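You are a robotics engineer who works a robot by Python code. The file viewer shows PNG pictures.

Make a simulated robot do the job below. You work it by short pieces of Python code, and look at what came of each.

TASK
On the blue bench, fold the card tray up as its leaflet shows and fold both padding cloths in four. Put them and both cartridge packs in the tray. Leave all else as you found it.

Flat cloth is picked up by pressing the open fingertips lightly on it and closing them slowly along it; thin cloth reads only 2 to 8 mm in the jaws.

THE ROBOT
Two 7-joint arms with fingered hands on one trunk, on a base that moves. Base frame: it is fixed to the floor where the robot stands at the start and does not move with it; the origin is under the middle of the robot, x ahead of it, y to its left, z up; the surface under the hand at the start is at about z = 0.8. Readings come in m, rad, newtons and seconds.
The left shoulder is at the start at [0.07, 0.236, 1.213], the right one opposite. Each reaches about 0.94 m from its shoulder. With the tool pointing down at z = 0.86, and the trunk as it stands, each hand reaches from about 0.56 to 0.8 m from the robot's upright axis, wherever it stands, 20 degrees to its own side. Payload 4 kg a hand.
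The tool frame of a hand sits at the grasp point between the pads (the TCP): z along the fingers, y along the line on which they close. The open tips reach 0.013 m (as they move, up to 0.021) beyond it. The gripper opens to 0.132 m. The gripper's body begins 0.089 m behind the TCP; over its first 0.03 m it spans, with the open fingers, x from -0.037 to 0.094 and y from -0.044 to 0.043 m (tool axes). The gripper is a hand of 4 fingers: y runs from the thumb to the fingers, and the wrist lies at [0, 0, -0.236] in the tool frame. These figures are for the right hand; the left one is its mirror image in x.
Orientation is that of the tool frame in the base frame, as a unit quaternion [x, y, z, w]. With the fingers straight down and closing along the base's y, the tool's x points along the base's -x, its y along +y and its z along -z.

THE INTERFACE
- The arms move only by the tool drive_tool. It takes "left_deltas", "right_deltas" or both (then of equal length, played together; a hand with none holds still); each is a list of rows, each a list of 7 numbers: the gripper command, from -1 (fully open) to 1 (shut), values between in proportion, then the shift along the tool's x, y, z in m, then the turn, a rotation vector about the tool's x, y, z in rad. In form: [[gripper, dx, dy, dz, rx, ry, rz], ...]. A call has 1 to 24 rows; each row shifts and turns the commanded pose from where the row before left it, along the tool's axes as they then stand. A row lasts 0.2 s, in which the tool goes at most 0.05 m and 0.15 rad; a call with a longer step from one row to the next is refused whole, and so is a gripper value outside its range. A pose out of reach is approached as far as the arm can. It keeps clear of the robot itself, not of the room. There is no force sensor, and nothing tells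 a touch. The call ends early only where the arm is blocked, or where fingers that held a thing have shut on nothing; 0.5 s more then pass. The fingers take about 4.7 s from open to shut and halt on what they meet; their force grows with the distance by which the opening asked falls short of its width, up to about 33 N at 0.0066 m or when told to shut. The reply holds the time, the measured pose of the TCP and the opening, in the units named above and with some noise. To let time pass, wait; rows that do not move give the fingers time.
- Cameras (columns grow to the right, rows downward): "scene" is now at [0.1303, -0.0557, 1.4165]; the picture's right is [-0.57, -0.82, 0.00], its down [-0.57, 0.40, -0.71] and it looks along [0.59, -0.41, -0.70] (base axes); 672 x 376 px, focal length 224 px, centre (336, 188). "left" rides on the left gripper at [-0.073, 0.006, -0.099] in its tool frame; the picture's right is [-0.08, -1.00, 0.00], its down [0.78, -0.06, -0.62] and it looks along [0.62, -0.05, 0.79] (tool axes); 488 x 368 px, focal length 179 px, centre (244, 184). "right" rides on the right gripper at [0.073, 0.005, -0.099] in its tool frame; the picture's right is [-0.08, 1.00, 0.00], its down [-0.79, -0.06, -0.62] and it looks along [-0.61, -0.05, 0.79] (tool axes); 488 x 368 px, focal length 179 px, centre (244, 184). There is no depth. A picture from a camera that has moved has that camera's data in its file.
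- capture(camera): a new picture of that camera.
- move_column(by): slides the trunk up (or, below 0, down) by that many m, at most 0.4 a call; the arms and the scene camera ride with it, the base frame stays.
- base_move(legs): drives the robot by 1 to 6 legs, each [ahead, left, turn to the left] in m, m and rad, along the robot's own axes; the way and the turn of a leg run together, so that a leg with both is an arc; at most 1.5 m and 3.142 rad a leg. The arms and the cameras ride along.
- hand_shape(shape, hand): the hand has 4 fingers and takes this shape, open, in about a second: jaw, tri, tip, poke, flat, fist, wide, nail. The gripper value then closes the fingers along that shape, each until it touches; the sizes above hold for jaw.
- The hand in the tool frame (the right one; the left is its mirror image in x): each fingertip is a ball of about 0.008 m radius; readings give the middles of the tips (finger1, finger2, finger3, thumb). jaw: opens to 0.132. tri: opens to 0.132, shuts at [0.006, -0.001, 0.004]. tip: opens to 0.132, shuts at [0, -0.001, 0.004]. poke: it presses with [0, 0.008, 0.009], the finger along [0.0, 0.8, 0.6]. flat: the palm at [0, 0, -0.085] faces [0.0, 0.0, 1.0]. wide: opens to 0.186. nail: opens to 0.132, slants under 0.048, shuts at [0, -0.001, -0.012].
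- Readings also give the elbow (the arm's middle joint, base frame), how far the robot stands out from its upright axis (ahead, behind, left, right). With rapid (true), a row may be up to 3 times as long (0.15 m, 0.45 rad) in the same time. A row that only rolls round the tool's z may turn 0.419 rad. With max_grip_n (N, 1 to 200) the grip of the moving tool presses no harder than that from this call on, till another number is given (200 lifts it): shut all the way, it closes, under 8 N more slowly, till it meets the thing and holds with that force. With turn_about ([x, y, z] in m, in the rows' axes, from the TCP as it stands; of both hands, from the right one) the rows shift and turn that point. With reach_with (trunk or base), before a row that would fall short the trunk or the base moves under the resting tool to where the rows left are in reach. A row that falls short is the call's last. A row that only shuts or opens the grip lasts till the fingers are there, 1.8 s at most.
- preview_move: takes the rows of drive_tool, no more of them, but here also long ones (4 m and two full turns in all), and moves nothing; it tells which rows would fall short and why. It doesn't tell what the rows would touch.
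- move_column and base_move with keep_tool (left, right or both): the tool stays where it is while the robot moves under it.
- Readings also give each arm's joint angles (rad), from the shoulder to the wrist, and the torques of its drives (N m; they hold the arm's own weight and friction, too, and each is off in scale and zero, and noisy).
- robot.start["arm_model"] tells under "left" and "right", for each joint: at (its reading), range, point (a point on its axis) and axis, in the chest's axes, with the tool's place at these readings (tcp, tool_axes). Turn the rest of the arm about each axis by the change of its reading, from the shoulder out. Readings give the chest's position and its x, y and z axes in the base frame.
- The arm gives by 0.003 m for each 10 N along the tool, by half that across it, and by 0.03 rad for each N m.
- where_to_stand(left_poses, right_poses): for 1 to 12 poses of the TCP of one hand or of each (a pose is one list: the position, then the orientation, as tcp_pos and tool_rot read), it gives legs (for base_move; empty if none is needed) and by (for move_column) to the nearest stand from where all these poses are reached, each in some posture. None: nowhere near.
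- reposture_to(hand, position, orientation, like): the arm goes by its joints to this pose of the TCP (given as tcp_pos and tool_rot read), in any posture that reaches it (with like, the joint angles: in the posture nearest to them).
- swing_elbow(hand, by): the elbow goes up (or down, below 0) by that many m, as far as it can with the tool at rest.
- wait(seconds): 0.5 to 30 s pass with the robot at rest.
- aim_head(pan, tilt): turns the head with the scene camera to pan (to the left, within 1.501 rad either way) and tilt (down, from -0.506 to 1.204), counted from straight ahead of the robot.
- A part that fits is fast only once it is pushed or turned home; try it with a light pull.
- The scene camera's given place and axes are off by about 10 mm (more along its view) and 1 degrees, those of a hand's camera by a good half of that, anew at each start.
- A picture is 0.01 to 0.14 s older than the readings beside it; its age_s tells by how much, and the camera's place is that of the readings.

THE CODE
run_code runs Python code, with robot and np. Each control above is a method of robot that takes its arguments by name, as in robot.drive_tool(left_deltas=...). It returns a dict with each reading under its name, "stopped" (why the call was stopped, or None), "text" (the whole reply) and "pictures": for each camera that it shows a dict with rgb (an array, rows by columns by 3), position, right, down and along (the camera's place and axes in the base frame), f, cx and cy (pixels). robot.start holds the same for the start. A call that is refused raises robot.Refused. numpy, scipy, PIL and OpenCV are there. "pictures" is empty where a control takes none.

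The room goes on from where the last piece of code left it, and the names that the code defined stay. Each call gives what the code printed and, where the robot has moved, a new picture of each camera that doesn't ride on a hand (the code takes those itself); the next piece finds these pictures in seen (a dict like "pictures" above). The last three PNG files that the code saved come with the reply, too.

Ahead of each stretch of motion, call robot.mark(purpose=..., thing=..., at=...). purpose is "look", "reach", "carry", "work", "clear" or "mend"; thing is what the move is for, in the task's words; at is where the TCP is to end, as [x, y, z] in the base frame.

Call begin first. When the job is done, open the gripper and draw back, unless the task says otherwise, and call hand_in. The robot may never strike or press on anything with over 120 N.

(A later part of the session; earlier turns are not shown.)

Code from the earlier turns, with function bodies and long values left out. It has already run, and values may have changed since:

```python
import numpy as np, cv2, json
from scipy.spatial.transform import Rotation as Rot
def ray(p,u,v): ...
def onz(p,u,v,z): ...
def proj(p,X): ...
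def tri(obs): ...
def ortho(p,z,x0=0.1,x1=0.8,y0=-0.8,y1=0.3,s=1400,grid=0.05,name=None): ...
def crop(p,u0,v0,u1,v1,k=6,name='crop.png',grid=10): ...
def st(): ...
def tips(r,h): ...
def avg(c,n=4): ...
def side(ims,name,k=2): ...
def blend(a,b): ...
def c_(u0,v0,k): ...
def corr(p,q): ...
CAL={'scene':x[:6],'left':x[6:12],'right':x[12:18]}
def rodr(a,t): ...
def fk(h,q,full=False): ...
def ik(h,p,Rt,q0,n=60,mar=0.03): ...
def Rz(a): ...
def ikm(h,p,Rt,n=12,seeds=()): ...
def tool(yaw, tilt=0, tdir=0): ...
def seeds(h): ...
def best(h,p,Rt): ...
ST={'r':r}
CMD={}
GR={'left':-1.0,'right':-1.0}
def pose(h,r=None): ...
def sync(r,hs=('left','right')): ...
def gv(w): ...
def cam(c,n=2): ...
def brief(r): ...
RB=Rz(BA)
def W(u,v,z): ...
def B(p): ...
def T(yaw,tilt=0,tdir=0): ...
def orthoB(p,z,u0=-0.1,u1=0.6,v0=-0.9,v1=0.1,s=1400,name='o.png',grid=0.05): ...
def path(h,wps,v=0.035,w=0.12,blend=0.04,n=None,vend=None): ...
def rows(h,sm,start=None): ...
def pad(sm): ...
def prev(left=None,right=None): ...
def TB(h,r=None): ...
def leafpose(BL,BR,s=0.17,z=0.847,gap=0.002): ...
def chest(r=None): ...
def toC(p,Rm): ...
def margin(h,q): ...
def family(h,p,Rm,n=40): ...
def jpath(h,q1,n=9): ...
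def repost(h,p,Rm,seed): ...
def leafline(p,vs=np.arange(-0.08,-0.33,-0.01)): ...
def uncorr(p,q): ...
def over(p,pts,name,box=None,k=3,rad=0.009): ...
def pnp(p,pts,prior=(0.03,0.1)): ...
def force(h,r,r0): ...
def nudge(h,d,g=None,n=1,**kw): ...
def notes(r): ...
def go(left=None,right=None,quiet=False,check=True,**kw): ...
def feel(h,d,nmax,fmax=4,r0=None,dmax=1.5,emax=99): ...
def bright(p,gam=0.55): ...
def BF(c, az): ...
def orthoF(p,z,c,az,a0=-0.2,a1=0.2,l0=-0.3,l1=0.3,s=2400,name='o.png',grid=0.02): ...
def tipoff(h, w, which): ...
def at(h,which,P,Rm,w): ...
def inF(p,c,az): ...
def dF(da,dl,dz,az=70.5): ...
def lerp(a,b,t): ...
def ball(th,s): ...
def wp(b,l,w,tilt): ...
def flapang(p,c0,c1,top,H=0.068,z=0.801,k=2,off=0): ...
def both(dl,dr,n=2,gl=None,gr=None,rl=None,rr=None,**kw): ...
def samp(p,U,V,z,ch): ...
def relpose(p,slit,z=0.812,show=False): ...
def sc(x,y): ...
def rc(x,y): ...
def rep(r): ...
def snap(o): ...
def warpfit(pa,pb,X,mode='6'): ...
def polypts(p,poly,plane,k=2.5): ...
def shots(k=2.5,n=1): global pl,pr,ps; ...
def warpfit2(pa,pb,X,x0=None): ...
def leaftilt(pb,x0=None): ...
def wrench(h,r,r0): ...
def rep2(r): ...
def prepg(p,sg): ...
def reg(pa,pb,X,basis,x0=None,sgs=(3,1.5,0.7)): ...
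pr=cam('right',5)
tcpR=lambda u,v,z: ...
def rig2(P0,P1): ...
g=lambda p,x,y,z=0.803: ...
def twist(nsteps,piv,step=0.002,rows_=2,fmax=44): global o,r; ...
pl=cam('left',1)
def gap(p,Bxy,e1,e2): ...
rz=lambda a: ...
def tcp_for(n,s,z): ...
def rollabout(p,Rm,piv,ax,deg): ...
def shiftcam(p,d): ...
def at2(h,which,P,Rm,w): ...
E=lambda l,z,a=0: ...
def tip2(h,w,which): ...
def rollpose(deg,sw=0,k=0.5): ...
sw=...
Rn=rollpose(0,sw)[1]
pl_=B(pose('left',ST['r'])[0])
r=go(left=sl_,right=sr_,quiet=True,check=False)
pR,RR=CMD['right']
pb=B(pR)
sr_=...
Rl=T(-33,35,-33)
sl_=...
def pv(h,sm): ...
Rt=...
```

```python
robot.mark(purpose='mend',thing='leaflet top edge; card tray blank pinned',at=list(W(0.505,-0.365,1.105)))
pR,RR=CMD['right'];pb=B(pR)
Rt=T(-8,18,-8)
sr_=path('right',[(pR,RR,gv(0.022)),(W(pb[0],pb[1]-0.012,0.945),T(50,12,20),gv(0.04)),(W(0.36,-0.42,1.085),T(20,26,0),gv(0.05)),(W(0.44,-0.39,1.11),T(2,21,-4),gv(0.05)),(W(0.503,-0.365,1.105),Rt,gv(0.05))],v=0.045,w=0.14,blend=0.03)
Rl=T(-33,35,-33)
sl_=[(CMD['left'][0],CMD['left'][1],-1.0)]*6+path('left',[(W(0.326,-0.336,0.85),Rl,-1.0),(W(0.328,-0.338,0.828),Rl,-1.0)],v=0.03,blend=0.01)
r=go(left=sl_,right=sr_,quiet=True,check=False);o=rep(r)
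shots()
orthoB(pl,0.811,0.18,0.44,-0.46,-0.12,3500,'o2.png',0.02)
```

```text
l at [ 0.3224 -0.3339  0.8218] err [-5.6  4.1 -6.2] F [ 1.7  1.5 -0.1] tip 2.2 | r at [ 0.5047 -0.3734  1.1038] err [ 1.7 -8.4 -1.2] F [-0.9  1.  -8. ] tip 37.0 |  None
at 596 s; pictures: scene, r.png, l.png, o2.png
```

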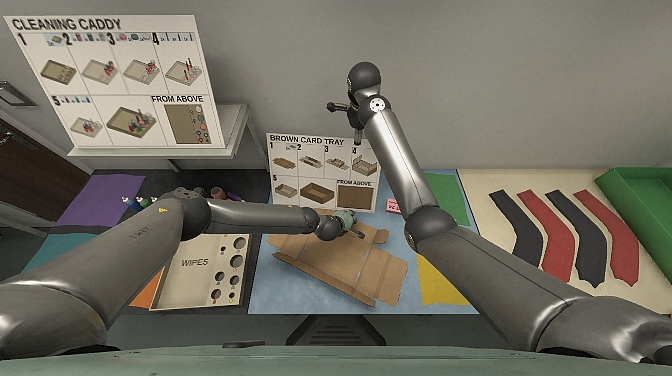

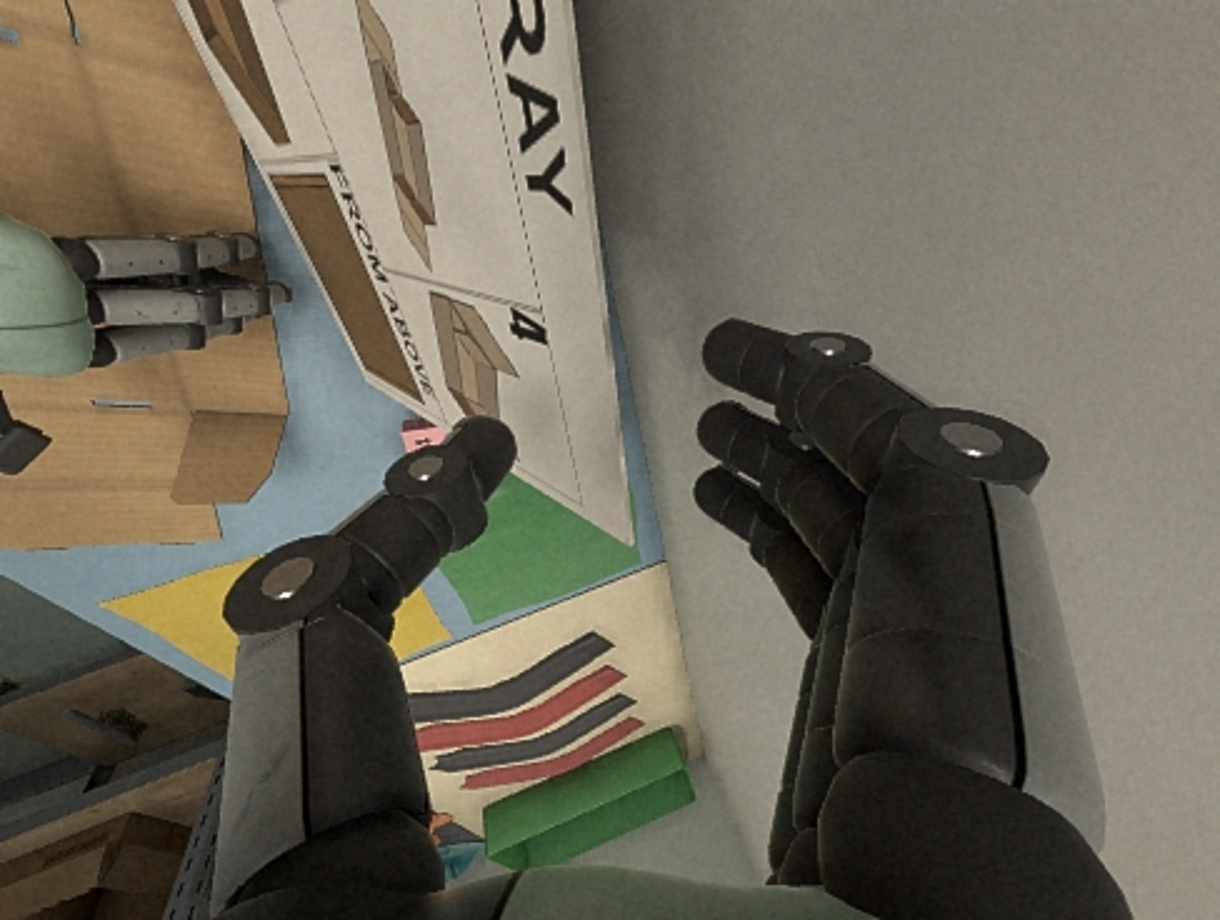

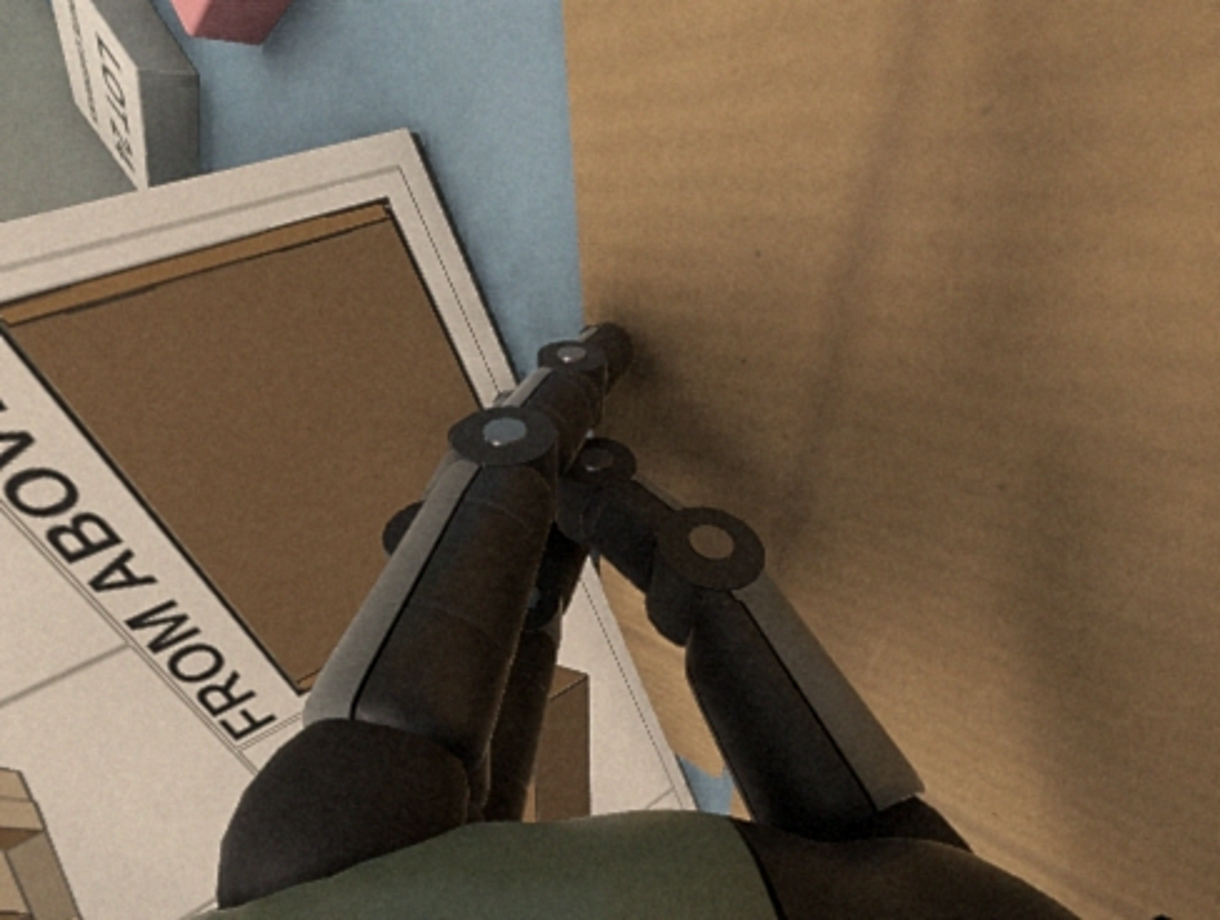

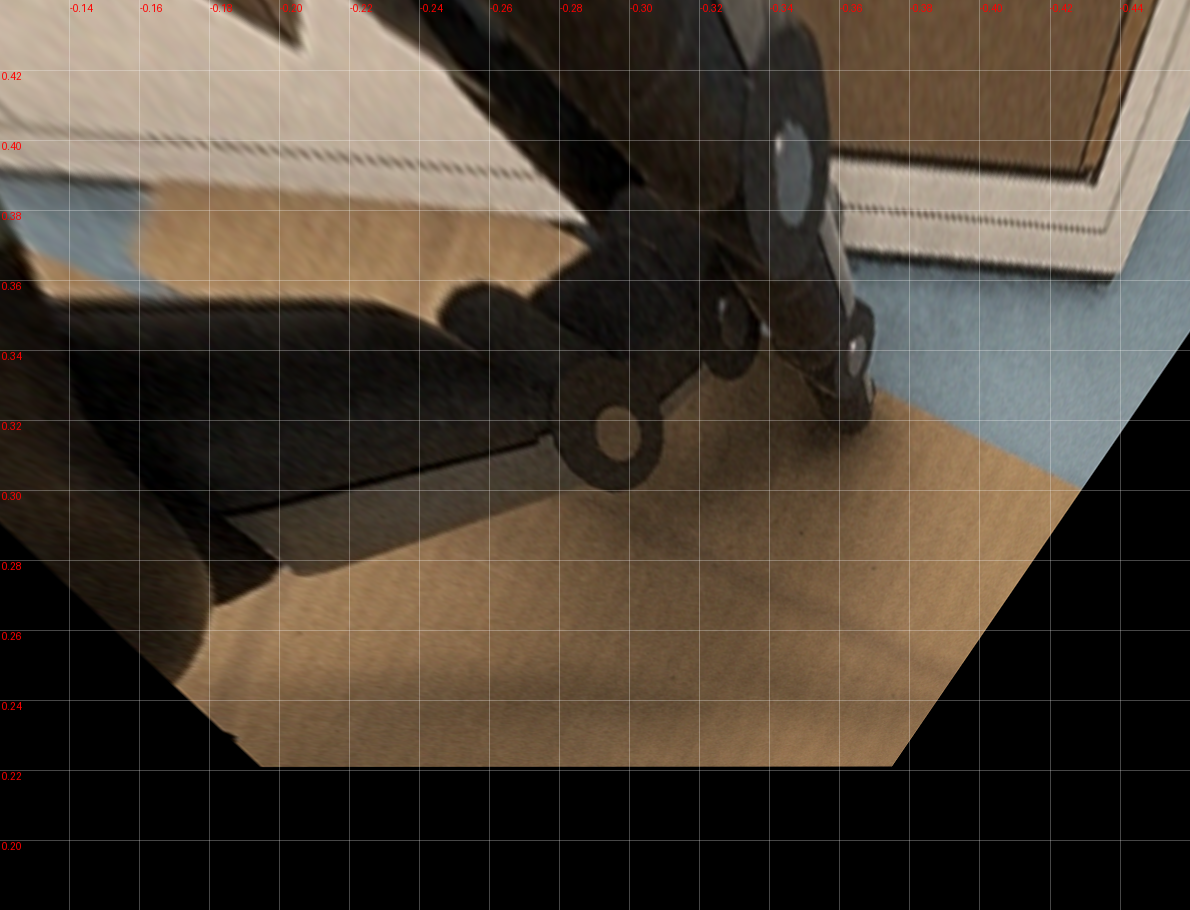

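```python
rl0=ST['r'];r00=ST['r']
for z in (1.055,1.063,1.07):print(z,g(pr,578,0,z),g(pr,600,250,z),g(pr,634,545,z))
print(g(pr,365,378,0.803),g(pr,240,135,0.803))
ps=corr(seen['scene'],CAL['scene']);print(B(onz(ps,267,134,1.066)))
r=both([0.003,0.016,0.002],None,n=1)
for i in range(6):
    r=both([-0.0008,0.0004,-0.005 if i else -0.008],None,n=1);o=rep(r)
    if o['left'][2]>30:break
print(r['left_fingertips'])
shots()
```

```text
1.055 [ 0.5364 -0.284   1.055 ] [ 0.527  -0.3376  1.055 ] [ 0.5071 -0.4756  1.055 ]
1.063 [ 0.5341 -0.2846  1.063 ] [ 0.5253 -0.3353  1.063 ] [ 0.5065 -0.4657  1.063 ]
1.07 [ 0.5322 -0.2852  1.07  ] [ 0.5238 -0.3333  1.07  ] [ 0.506  -0.4569  1.07  ]
[ 0.3545 -0.442   0.803 ] [ 0.3781 -0.2731  0.803 ]
[ 0.5471 -0.0401  1.066 ]
l at [ 0.325  -0.3177  0.8197] err [-5.2  3.9 -2.3] F [-0.9  0.9  6.8] tip 1.4 | r at [ 0.5047 -0.3739  1.1038] err [ 1.7 -8.9 -1.2] F [ 0.3 -1.1 -0.8] tip 0.0 |  None
l at [ 0.3252 -0.3178  0.8192] err [-4.2  3.4  2.2] F [-0.1 -0.4 13.6] tip 2.2 | r at [ 0.5042 -0.3737  1.1041] err [ 1.2 -8.7 -0.9] F [ 0.3 -1.3 -0.9] tip 0.0 |  None
l at [ 0.3248 -0.3179  0.8172] err [-3.8  2.9  5.2] F [-0.5  0.  19.2] tip 3.2 | r at [ 0.5035 -0.3728  1.1046] err [ 0.5 -7.8 -0.4] F [-0.  -1.  -0.7] tip 0.0 |  None
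l at [ 0.3242 -0.3177  0.8163] err [-3.6  2.7  9.3] F [-2.3  1.5 27.9] tip 5.8 | r at [ 0.503  -0.3731  1.1052] err [ 0.  -8.1  0.2] F [ 0.1 -0.5 -0.5] tip 0.0 |  None
l at [ 0.3242 -0.3181  0.8161] err [-2.8  1.9 14.1] F [-1.   1.5 34.5] tip 4.8 | r at [ 0.5029 -0.3728  1.1054] err [-0.1 -7.8  0.4] F [ 0.1 -1.2 -0.9] tip 0.0 |  None
[[-0.0229, 0.014, 0.0149], [0.0006, 0.0343, 0.0138], [0.0225, 0.0148, 0.0151], [0.0, 0.0265, -0.0055]]
at 604 s; pictures: scene, r.png, l.png
```

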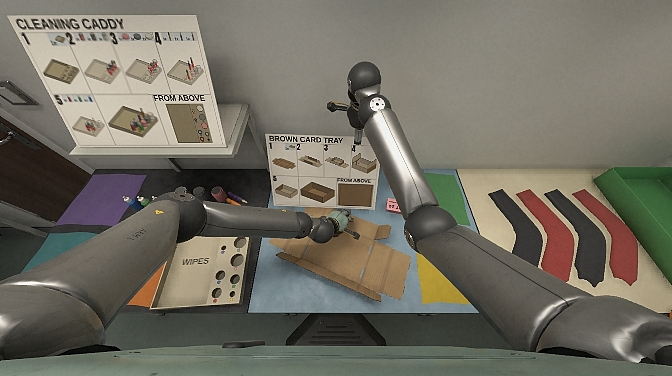

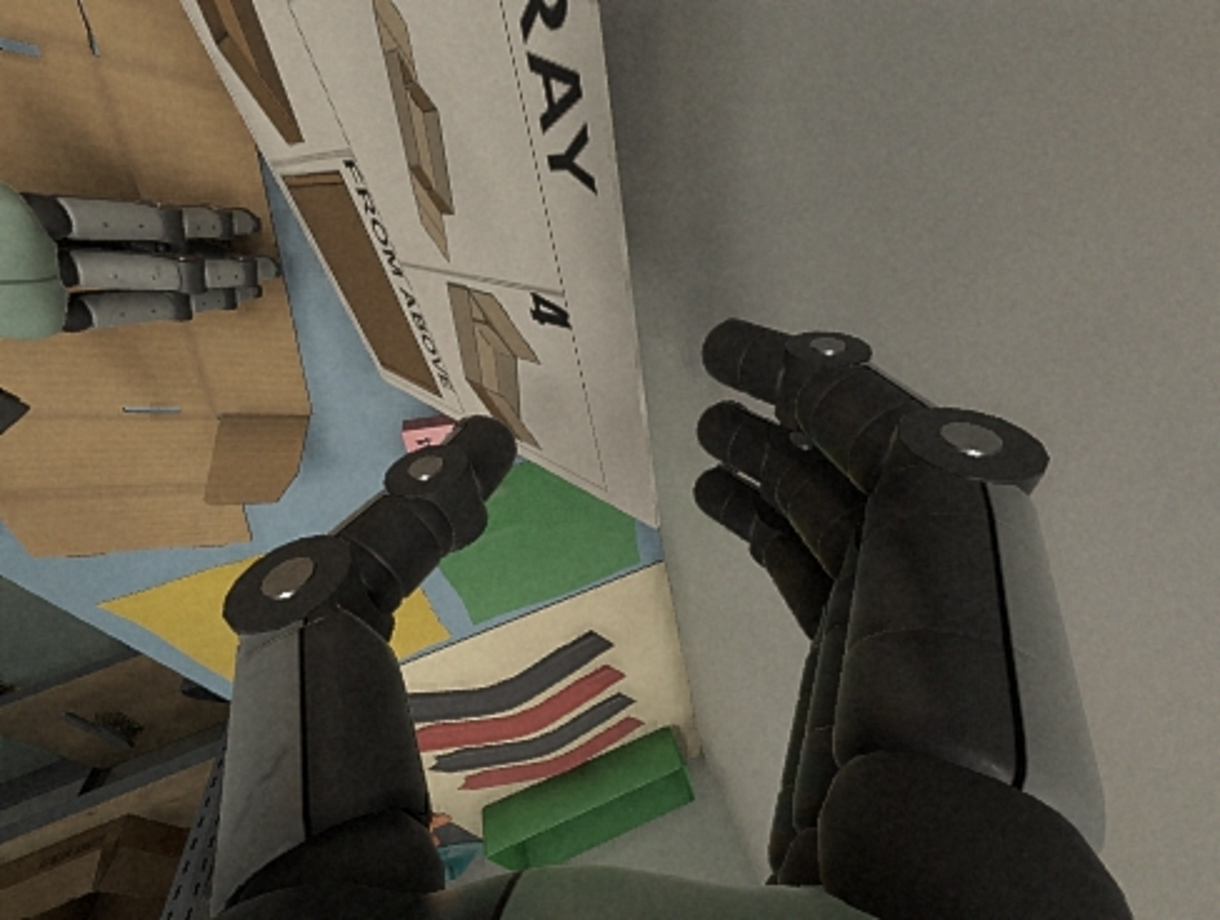

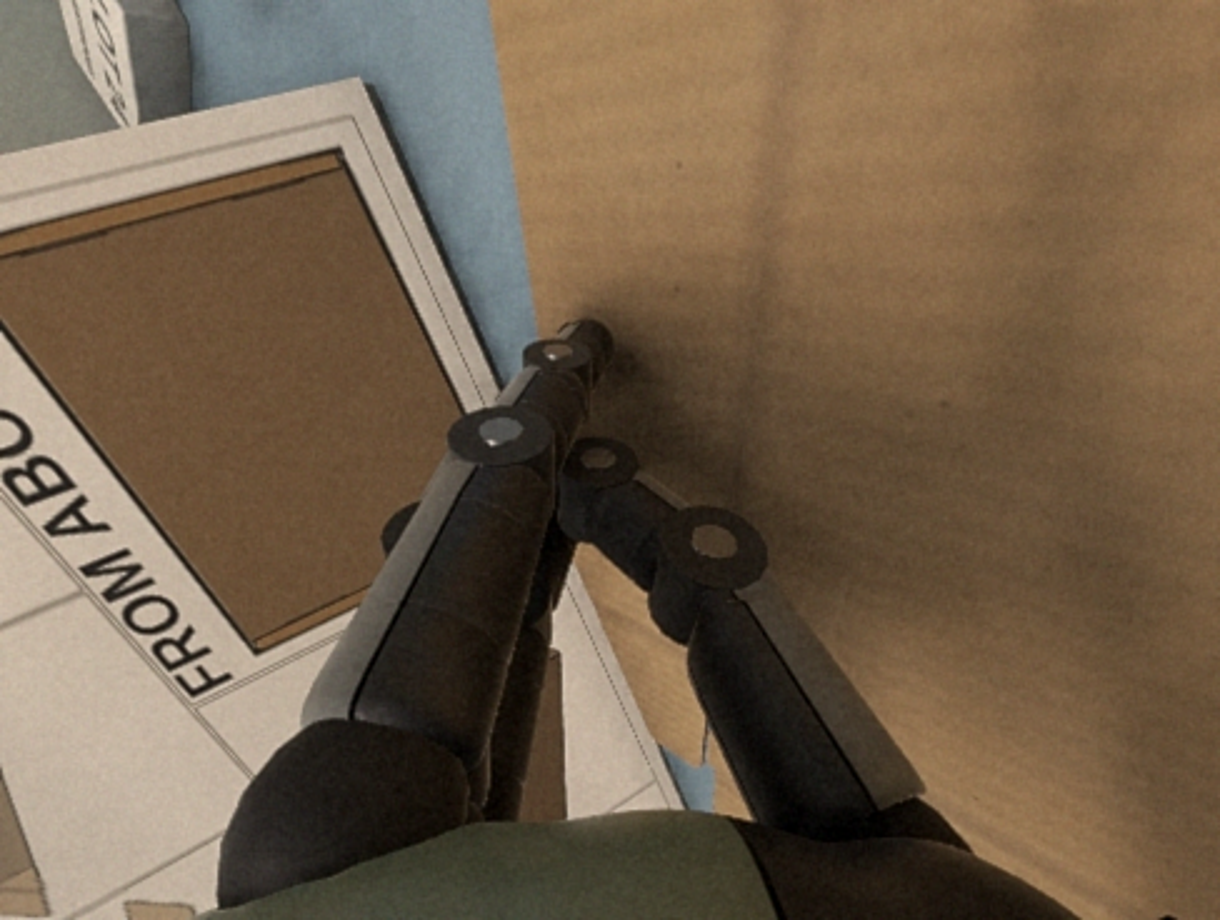

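```python
e1=g(pr,598,0,1.063);e2=g(pr,658,527,1.063);f1=g(pr,382,377,0.803);f2=g(pr,258,152,0.803);print(e1,e2,f1,f2)
sh=(e1-e2)[:2]/np.linalg.norm((e1-e2)[:2]);nh=np.array([sh[1],-sh[0]]);azl=np.degrees(np.arctan2(nh[1],nh[0]));print(azl)
top=e2[:2]+sh*(( -0.345-e2[1])/sh[1]);print(top)
foot=top-0.15*nh
def tipP(gam,rad=0.276,dn=0.002):
    t=np.radians(30-gam);q=foot+nh*(rad*np.sin(t)+dn);return W(q[0],q[1]+0.007,0.803+rad*np.cos(t))
robot.mark(purpose='mend',thing='leaflet, tipped forward off the blank',at=list(tipP(35)))
Rt=T(azl,18,azl)
P0=tipP(0)
sr_=path('right',[(P0+[0,0,0.045]+RB@np.r_[0.005*nh,0],Rt,gv(0.05)),(P0+RB@np.r_[0.003*nh,0],Rt,gv(0.04)),(P0,Rt,gv(0.013))],v=0.025,blend=0.008)
r=go(right=sr_,quiet=True,check=False);o=rep(r);r00=r
gam=0
for gam in (4,8,12,16,20):
    r=go(right=[(tipP(gam),T(azl,18+gam*0.35,azl),gv(0.012))],quiet=True);o=rep(r)
    if np.linalg.norm(o['right'])>18 or np.linalg.norm(o['left'])>46:break
shots()
```

```text
[ 0.5373 -0.2846  1.063 ] [ 0.519  -0.4613  1.063 ] [ 0.3666 -0.4465  0.803 ] [ 0.3809 -0.283   0.803 ]
-5.93216948404353
[ 0.531 -0.345]
l at [ 0.3289 -0.3207  0.8186] err [ 1.9 -0.7 16.6] F [ 5.4 -2.8 35.3] tip 1.1 | r at [ 0.521  -0.3449  1.0425] err [-0.1 -8.   0.5] F [-3.3 -0.9 -1.3] tip 19.4 |  None
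l at [ 0.3295 -0.321   0.8193] err [ 2.5 -1.  17.3] F [ 4.  -2.9 38. ] tip 1.9 | r at [ 0.5082 -0.344   1.0495] err [ 4.  -8.8 -1.6] F [12.1 -0.3 -3.6] tip 4.7 |  None
l at [ 0.327  -0.3209  0.8224] err [ 0.  -0.9 20.4] F [ 0.8 -1.5 44.7] tip 2.3 | r at [ 0.4913 -0.3401  1.0599] err [ 4.6 -6.7  1. ] F [17.8  2.3 -0.4] tip 4.6 |  None
t 619.6 stopped stopped in row 1 (left hand): the arm was blocked; the commanded pose is now the measured one
left [ 0.5027 -0.1663  0.8315] err mm [ 1.5 -5.1 29.5] rot [-0.025 -0.069  0.023] w 0.1261 q [ 0.92  0.3  -1.98  1.4  -0.05 -0.71  1.57] tau [5.93, 3.85, -0.4, 3.92, -1.22, 0.05, 0.19]
right [ 0.6477 -0.2055  1.0628] err mm [ 8.5 -9.9 -2.7] rot [ 0.004  0.011 -0.013] w 0.0107 q [ 0.57 -0.05 -0.49  1.42  0.13 -1.63  0.47] tau [19.88, -4.89, 1.39, 10.51, 0.1, 0.39, 0.0]
Traceback (most recent call last):
  File "code150", line 14, in <module>
    r=go(right=[(tipP(gam),T(azl,18+gam*0.35,azl),gv(0.012))],quiet=True);o=rep(r)
  File "code30", line 16, in go
    brief(r);sync(r,list(sm));raise RuntimeError('cut short: %s %s'%(r['stopped'],notes(r)))
                              ^^^^^^^^^^^^^^^^^^^^^^^^^^^^^^^^^^^^^^^^^^^^^^^^^^^^^^^^^^^^^^
RuntimeError: cut short: stopped in row 1 (left hand): the arm was blocked; the commanded pose is now the measured one ["right joints allow a turn about the tool's z of: [2.967, -4.887]", 'stopped in row 1 (left hand): the arm was blocked; the commanded pose is now the measured one']
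at 620 s; pictures: scene
```

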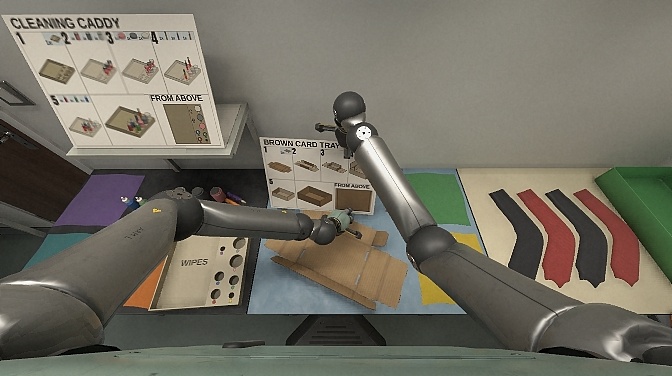

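```python
sync(ST['r']);GR['left']=-1.0;GR['right']=gv(0.012)
shots()
ps=corr(seen['scene'],CAL['scene'])
orthoB(ps,0.807,-0.05,0.6,-0.65,0.25,1300,'o.png')
o=rep(ST['r'])
```

```text
l at [ 0.3293 -0.3248  0.8315] err [0. 0. 0.] F [ 1.3 -1.9 10.5] tip 22.7 | r at [ 0.4787 -0.3399  1.0628] err [0. 0. 0.] F [ 5.4 -0.  -2. ] tip 6.0 |  stopped in row 1 (left hand): the arm was blocked; the commanded pose is now the measured one
at 624 s; pictures: r.png, l.png, o.png
```

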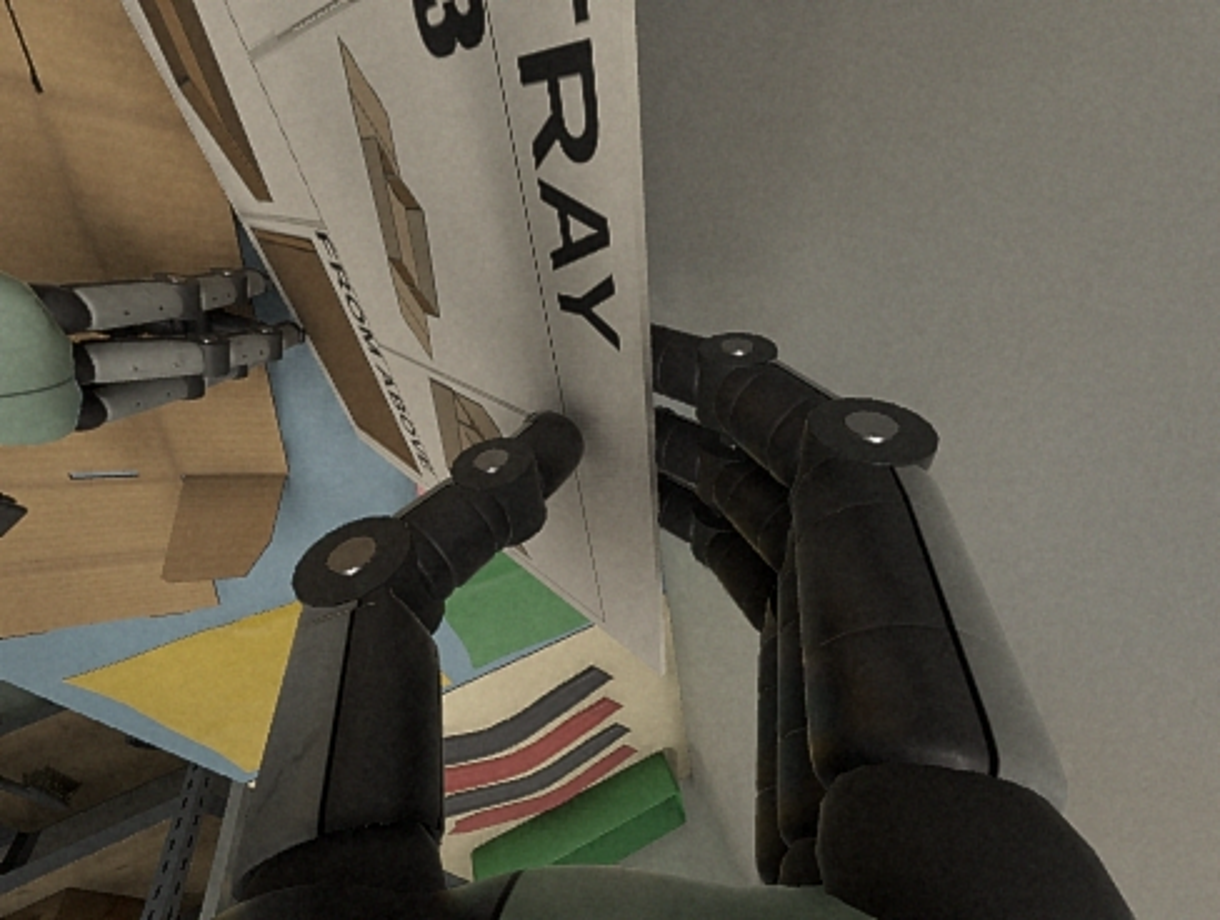

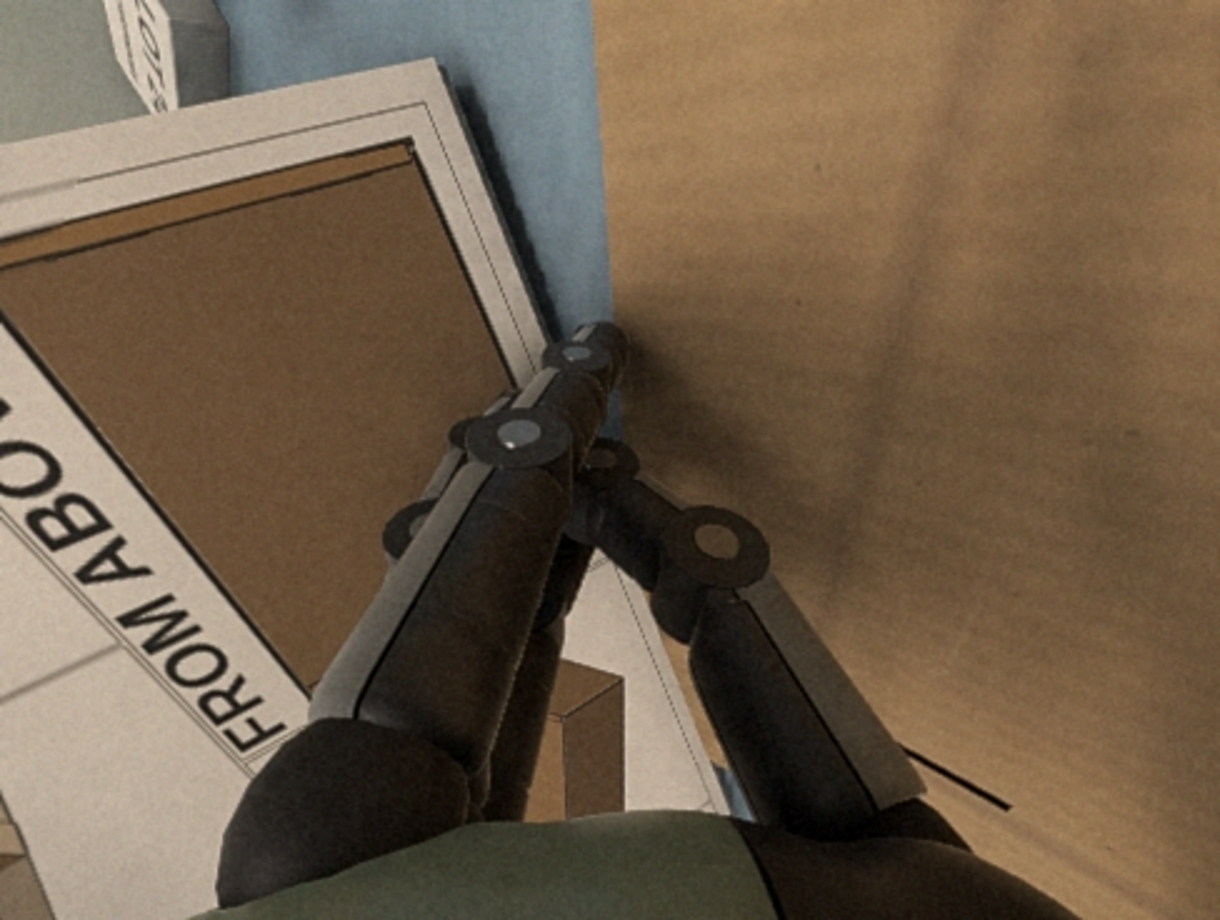

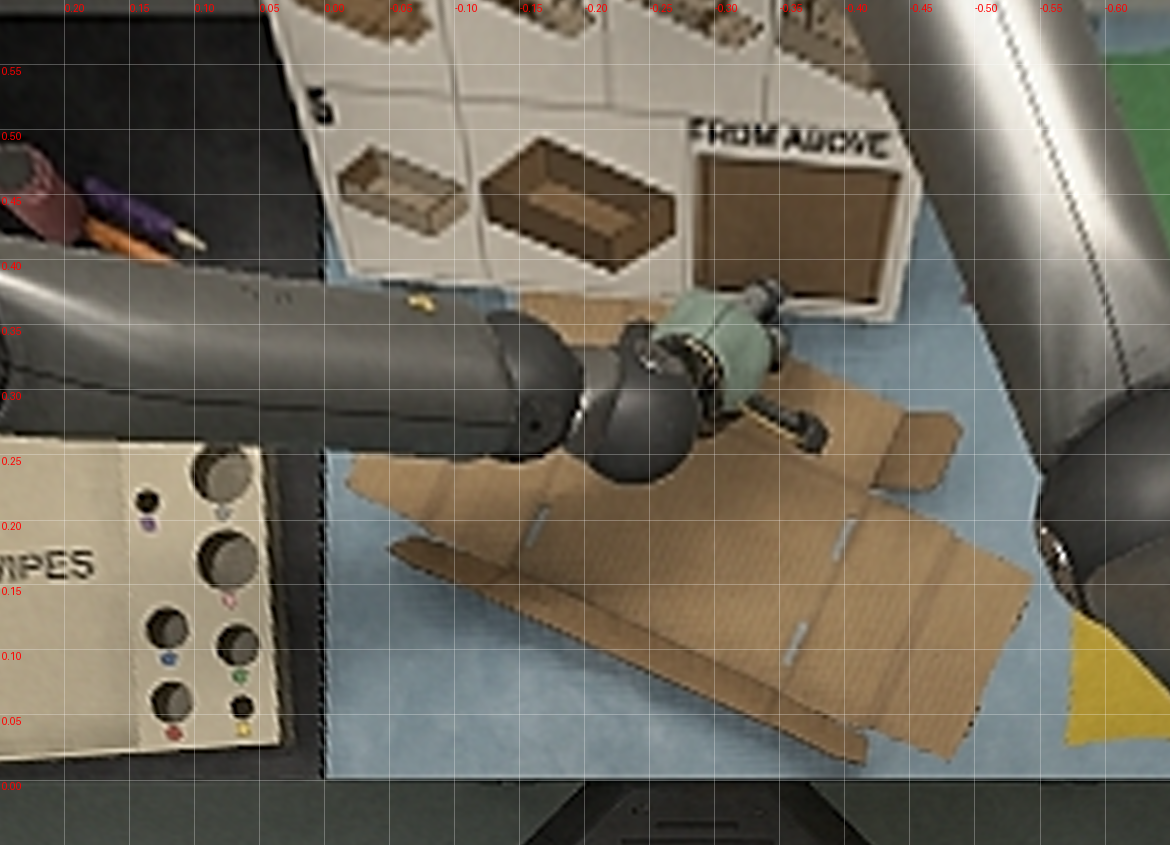

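```python
robot.mark(purpose='mend',thing='card tray blank, near wall',at=list(W(0.10,-0.26,0.83)))
pl_=B(pose('left',ST['r'])[0])
sr_=path('right',[(tipP(1),T(azl,18,azl),gv(0.011))],n=4)
Rl=T(-25.5,5,-25.5)
sl_=path('left',[(W(pl_[0]-0.01,pl_[1]+0.005,0.86),CMD['left'][1],-1.0),(W(0.2,-0.28,0.915),T(-28,15,-28),-1.0),(W(0.10,-0.258,0.915),Rl,-1.0)],v=0.04,blend=0.03)
r=go(left=sl_,right=sr_,quiet=True,check=False);o=rep(r)
r=robot.hand_shape(shape='jaw',hand='left');ST['r']=r;GR['left']=-1.0
shots()
ps=corr(seen['scene'],CAL['scene'])
orthoB(pl,0.811,-0.05,0.45,-0.55,-0.0,2000,'o2.png',0.05)
```

```text
l at [ 0.0994 -0.2543  0.9128] err [-0.6  3.7 -2.2] F [ 1.2 -2.3 -1.1] tip 1.9 | r at [ 0.5154 -0.335   1.0479] err [-1.5  1.5  3.5] F [ 5.6 -0.7 -1.2] tip 2.9 |  None
at 628 s; pictures: scene, r.png, l.png, o2.png
```

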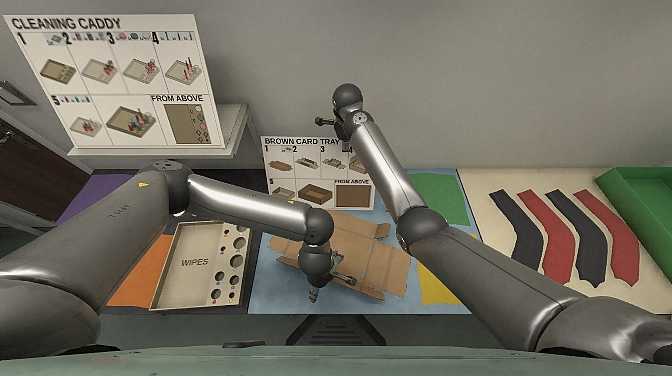

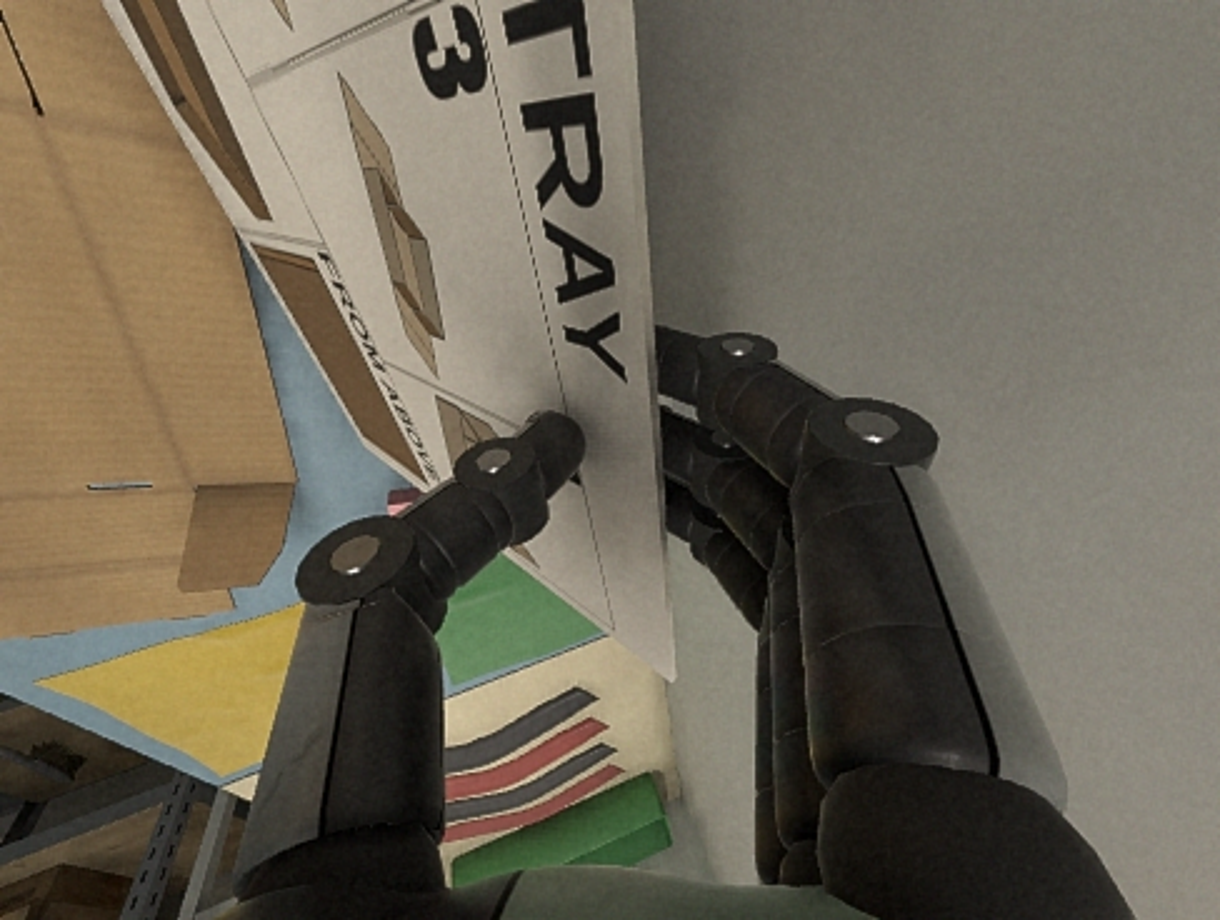

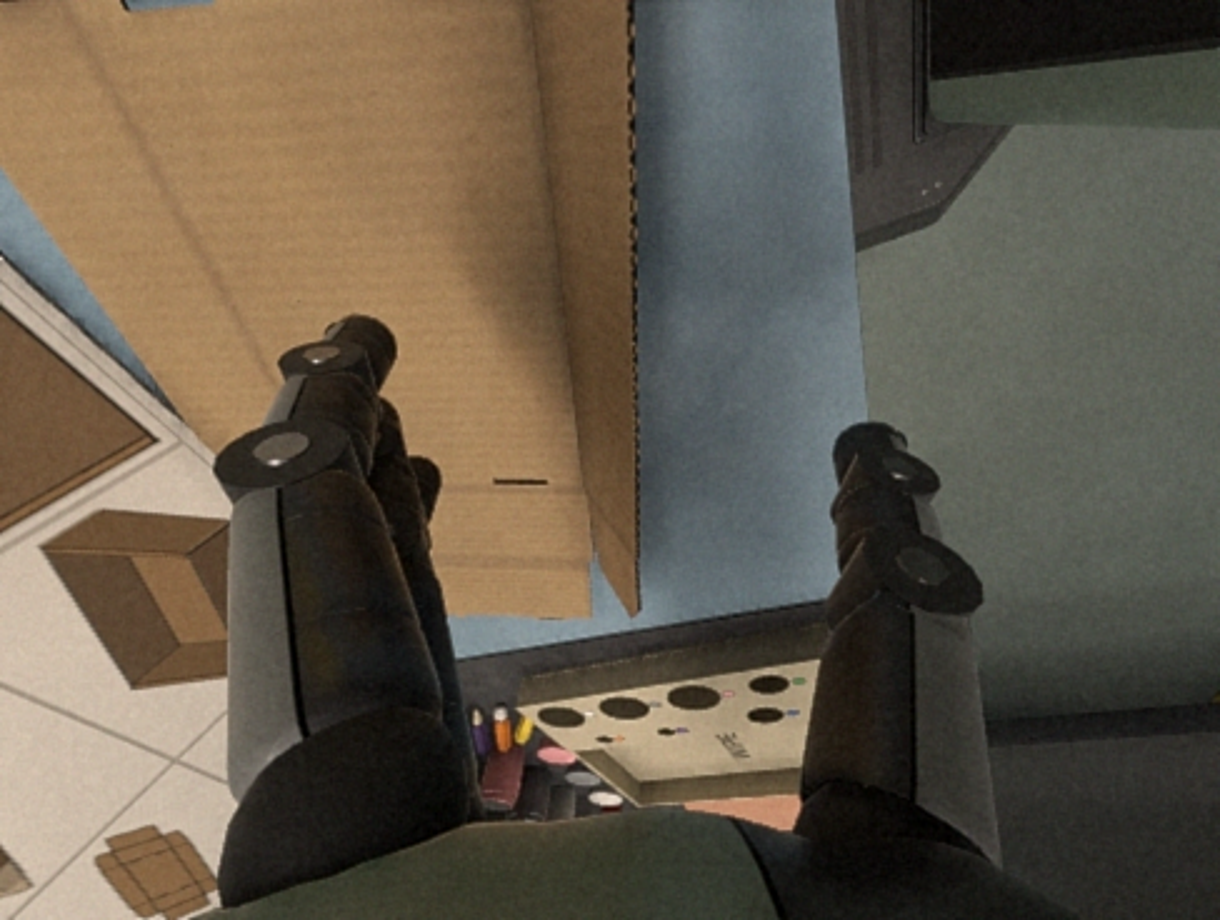

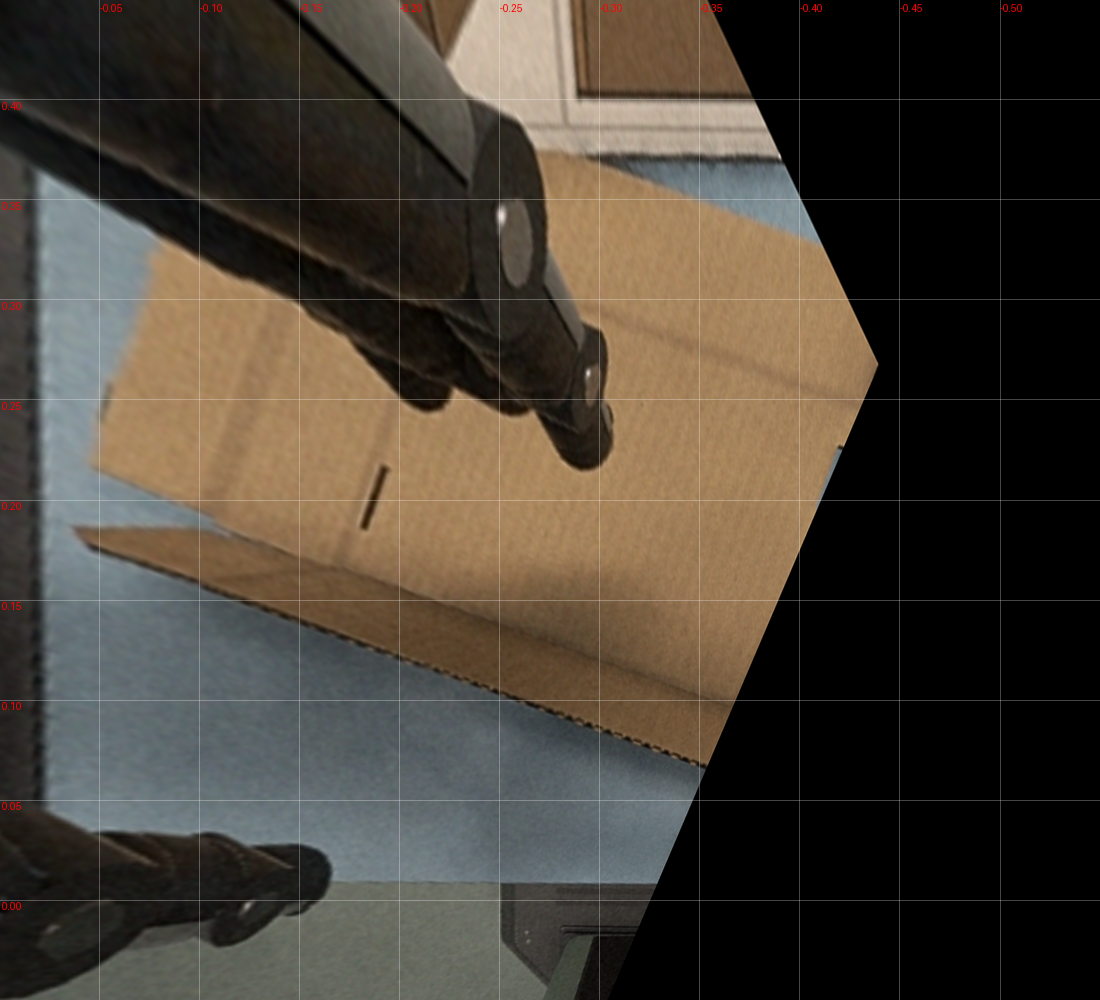

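```python
def mouth(p,Bp,Rp,Ep,z):
    Bq=g(p,*Bp,z)[:2];Rq=g(p,*Rp,z)[:2];Eq=g(p,*Ep,z)[:2];e=(Rq-Eq)/np.linalg.norm(Rq-Eq)
    if e[1]<0:e=-e
    return Bq.round(4),Rq.round(4),round(float((Rq-Bq)@np.array([e[1],-e[0]])),4),round(np.degrees(np.arctan2(e[1],e[0])),1)
print(mouth(pr,(39,114),(233,227),(121,0),0.804),g(pr,297,482,0.804),g(pr,195,487,0.804))
robot.mark(purpose='mend',thing='card tray blank, near wall; leaflet',at=list(W(0.127,-0.276,0.828)))
Rl=T(-19.6,0,0)
sl_=path('left',[(W(0.118,-0.275,0.89),Rl,gv(0.085)),(W(0.122,-0.277,0.832),Rl,gv(0.05)),(W(0.127,-0.278,0.829),Rl,1.0)],v=0.02,blend=0.008)
sl_+=[sl_[-1]]
r=go(left=sl_,quiet=True,check=False);o=rep(r);print(r['left_fingertips'],r['left_gripper_width'])
pR,RR=CMD['right'];pb=B(pR)
Rr=T(40,50,40)
sr_=path('right',[(pR,RR,gv(0.03)),(W(pb[0]+0.005,pb[1],1.105),RR,gv(0.04)),(W(0.40,-0.35,1.10),T(10,35,10),gv(0.04)),(W(0.30,-0.32,0.95),T(35,48,35),gv(0.04)),(W(0.31,-0.285,0.875),Rr,gv(0.04))],v=0.045,w=0.14,blend=0.025)
r=go(right=sr_,quiet=True);o=rep(r)
r=robot.hand_shape(shape='flat',hand='right');ST['r']=r;GR['right']=-1.0
shots()
orthoB(pr,0.804,0.22,0.46,-0.40,-0.06,3500,'o2.png',0.02)
```

```text
(array([ 0.3295, -0.2209]), array([ 0.3752, -0.2824]), 0.0553, np.float64(80.5)) [ 0.3044 -0.4534  0.804 ] [ 0.2441 -0.4295  0.804 ]
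l at [ 0.1245 -0.2743  0.8272] err [-2.5  3.7 -1.8] F [ 3.7 -2.1 -2.8] tip 31.7 | r at [ 0.5147 -0.3349  1.0488] err [-2.3  1.6  4.4] F [2.4 0.5 0.2] tip 2.9 |  None
[[-0.023, 0.0116, 0.0043], [-0.0003, 0.0101, 0.003], [0.0224, 0.0092, 0.004], [0.0001, -0.0059, -0.0001]] 0.0104
l at [ 0.1244 -0.2749  0.8275] err [-2.6  3.1 -1.5] F [ 2.4 -2.4 -1.6] tip 31.8 | r at [ 0.3105 -0.2827  0.8773] err [0.5 2.3 2.3] F [-1.6  5.7  1.1] tip 14.6 |  None
at 644 s; pictures: scene, r.png, l.png, o2.png
```

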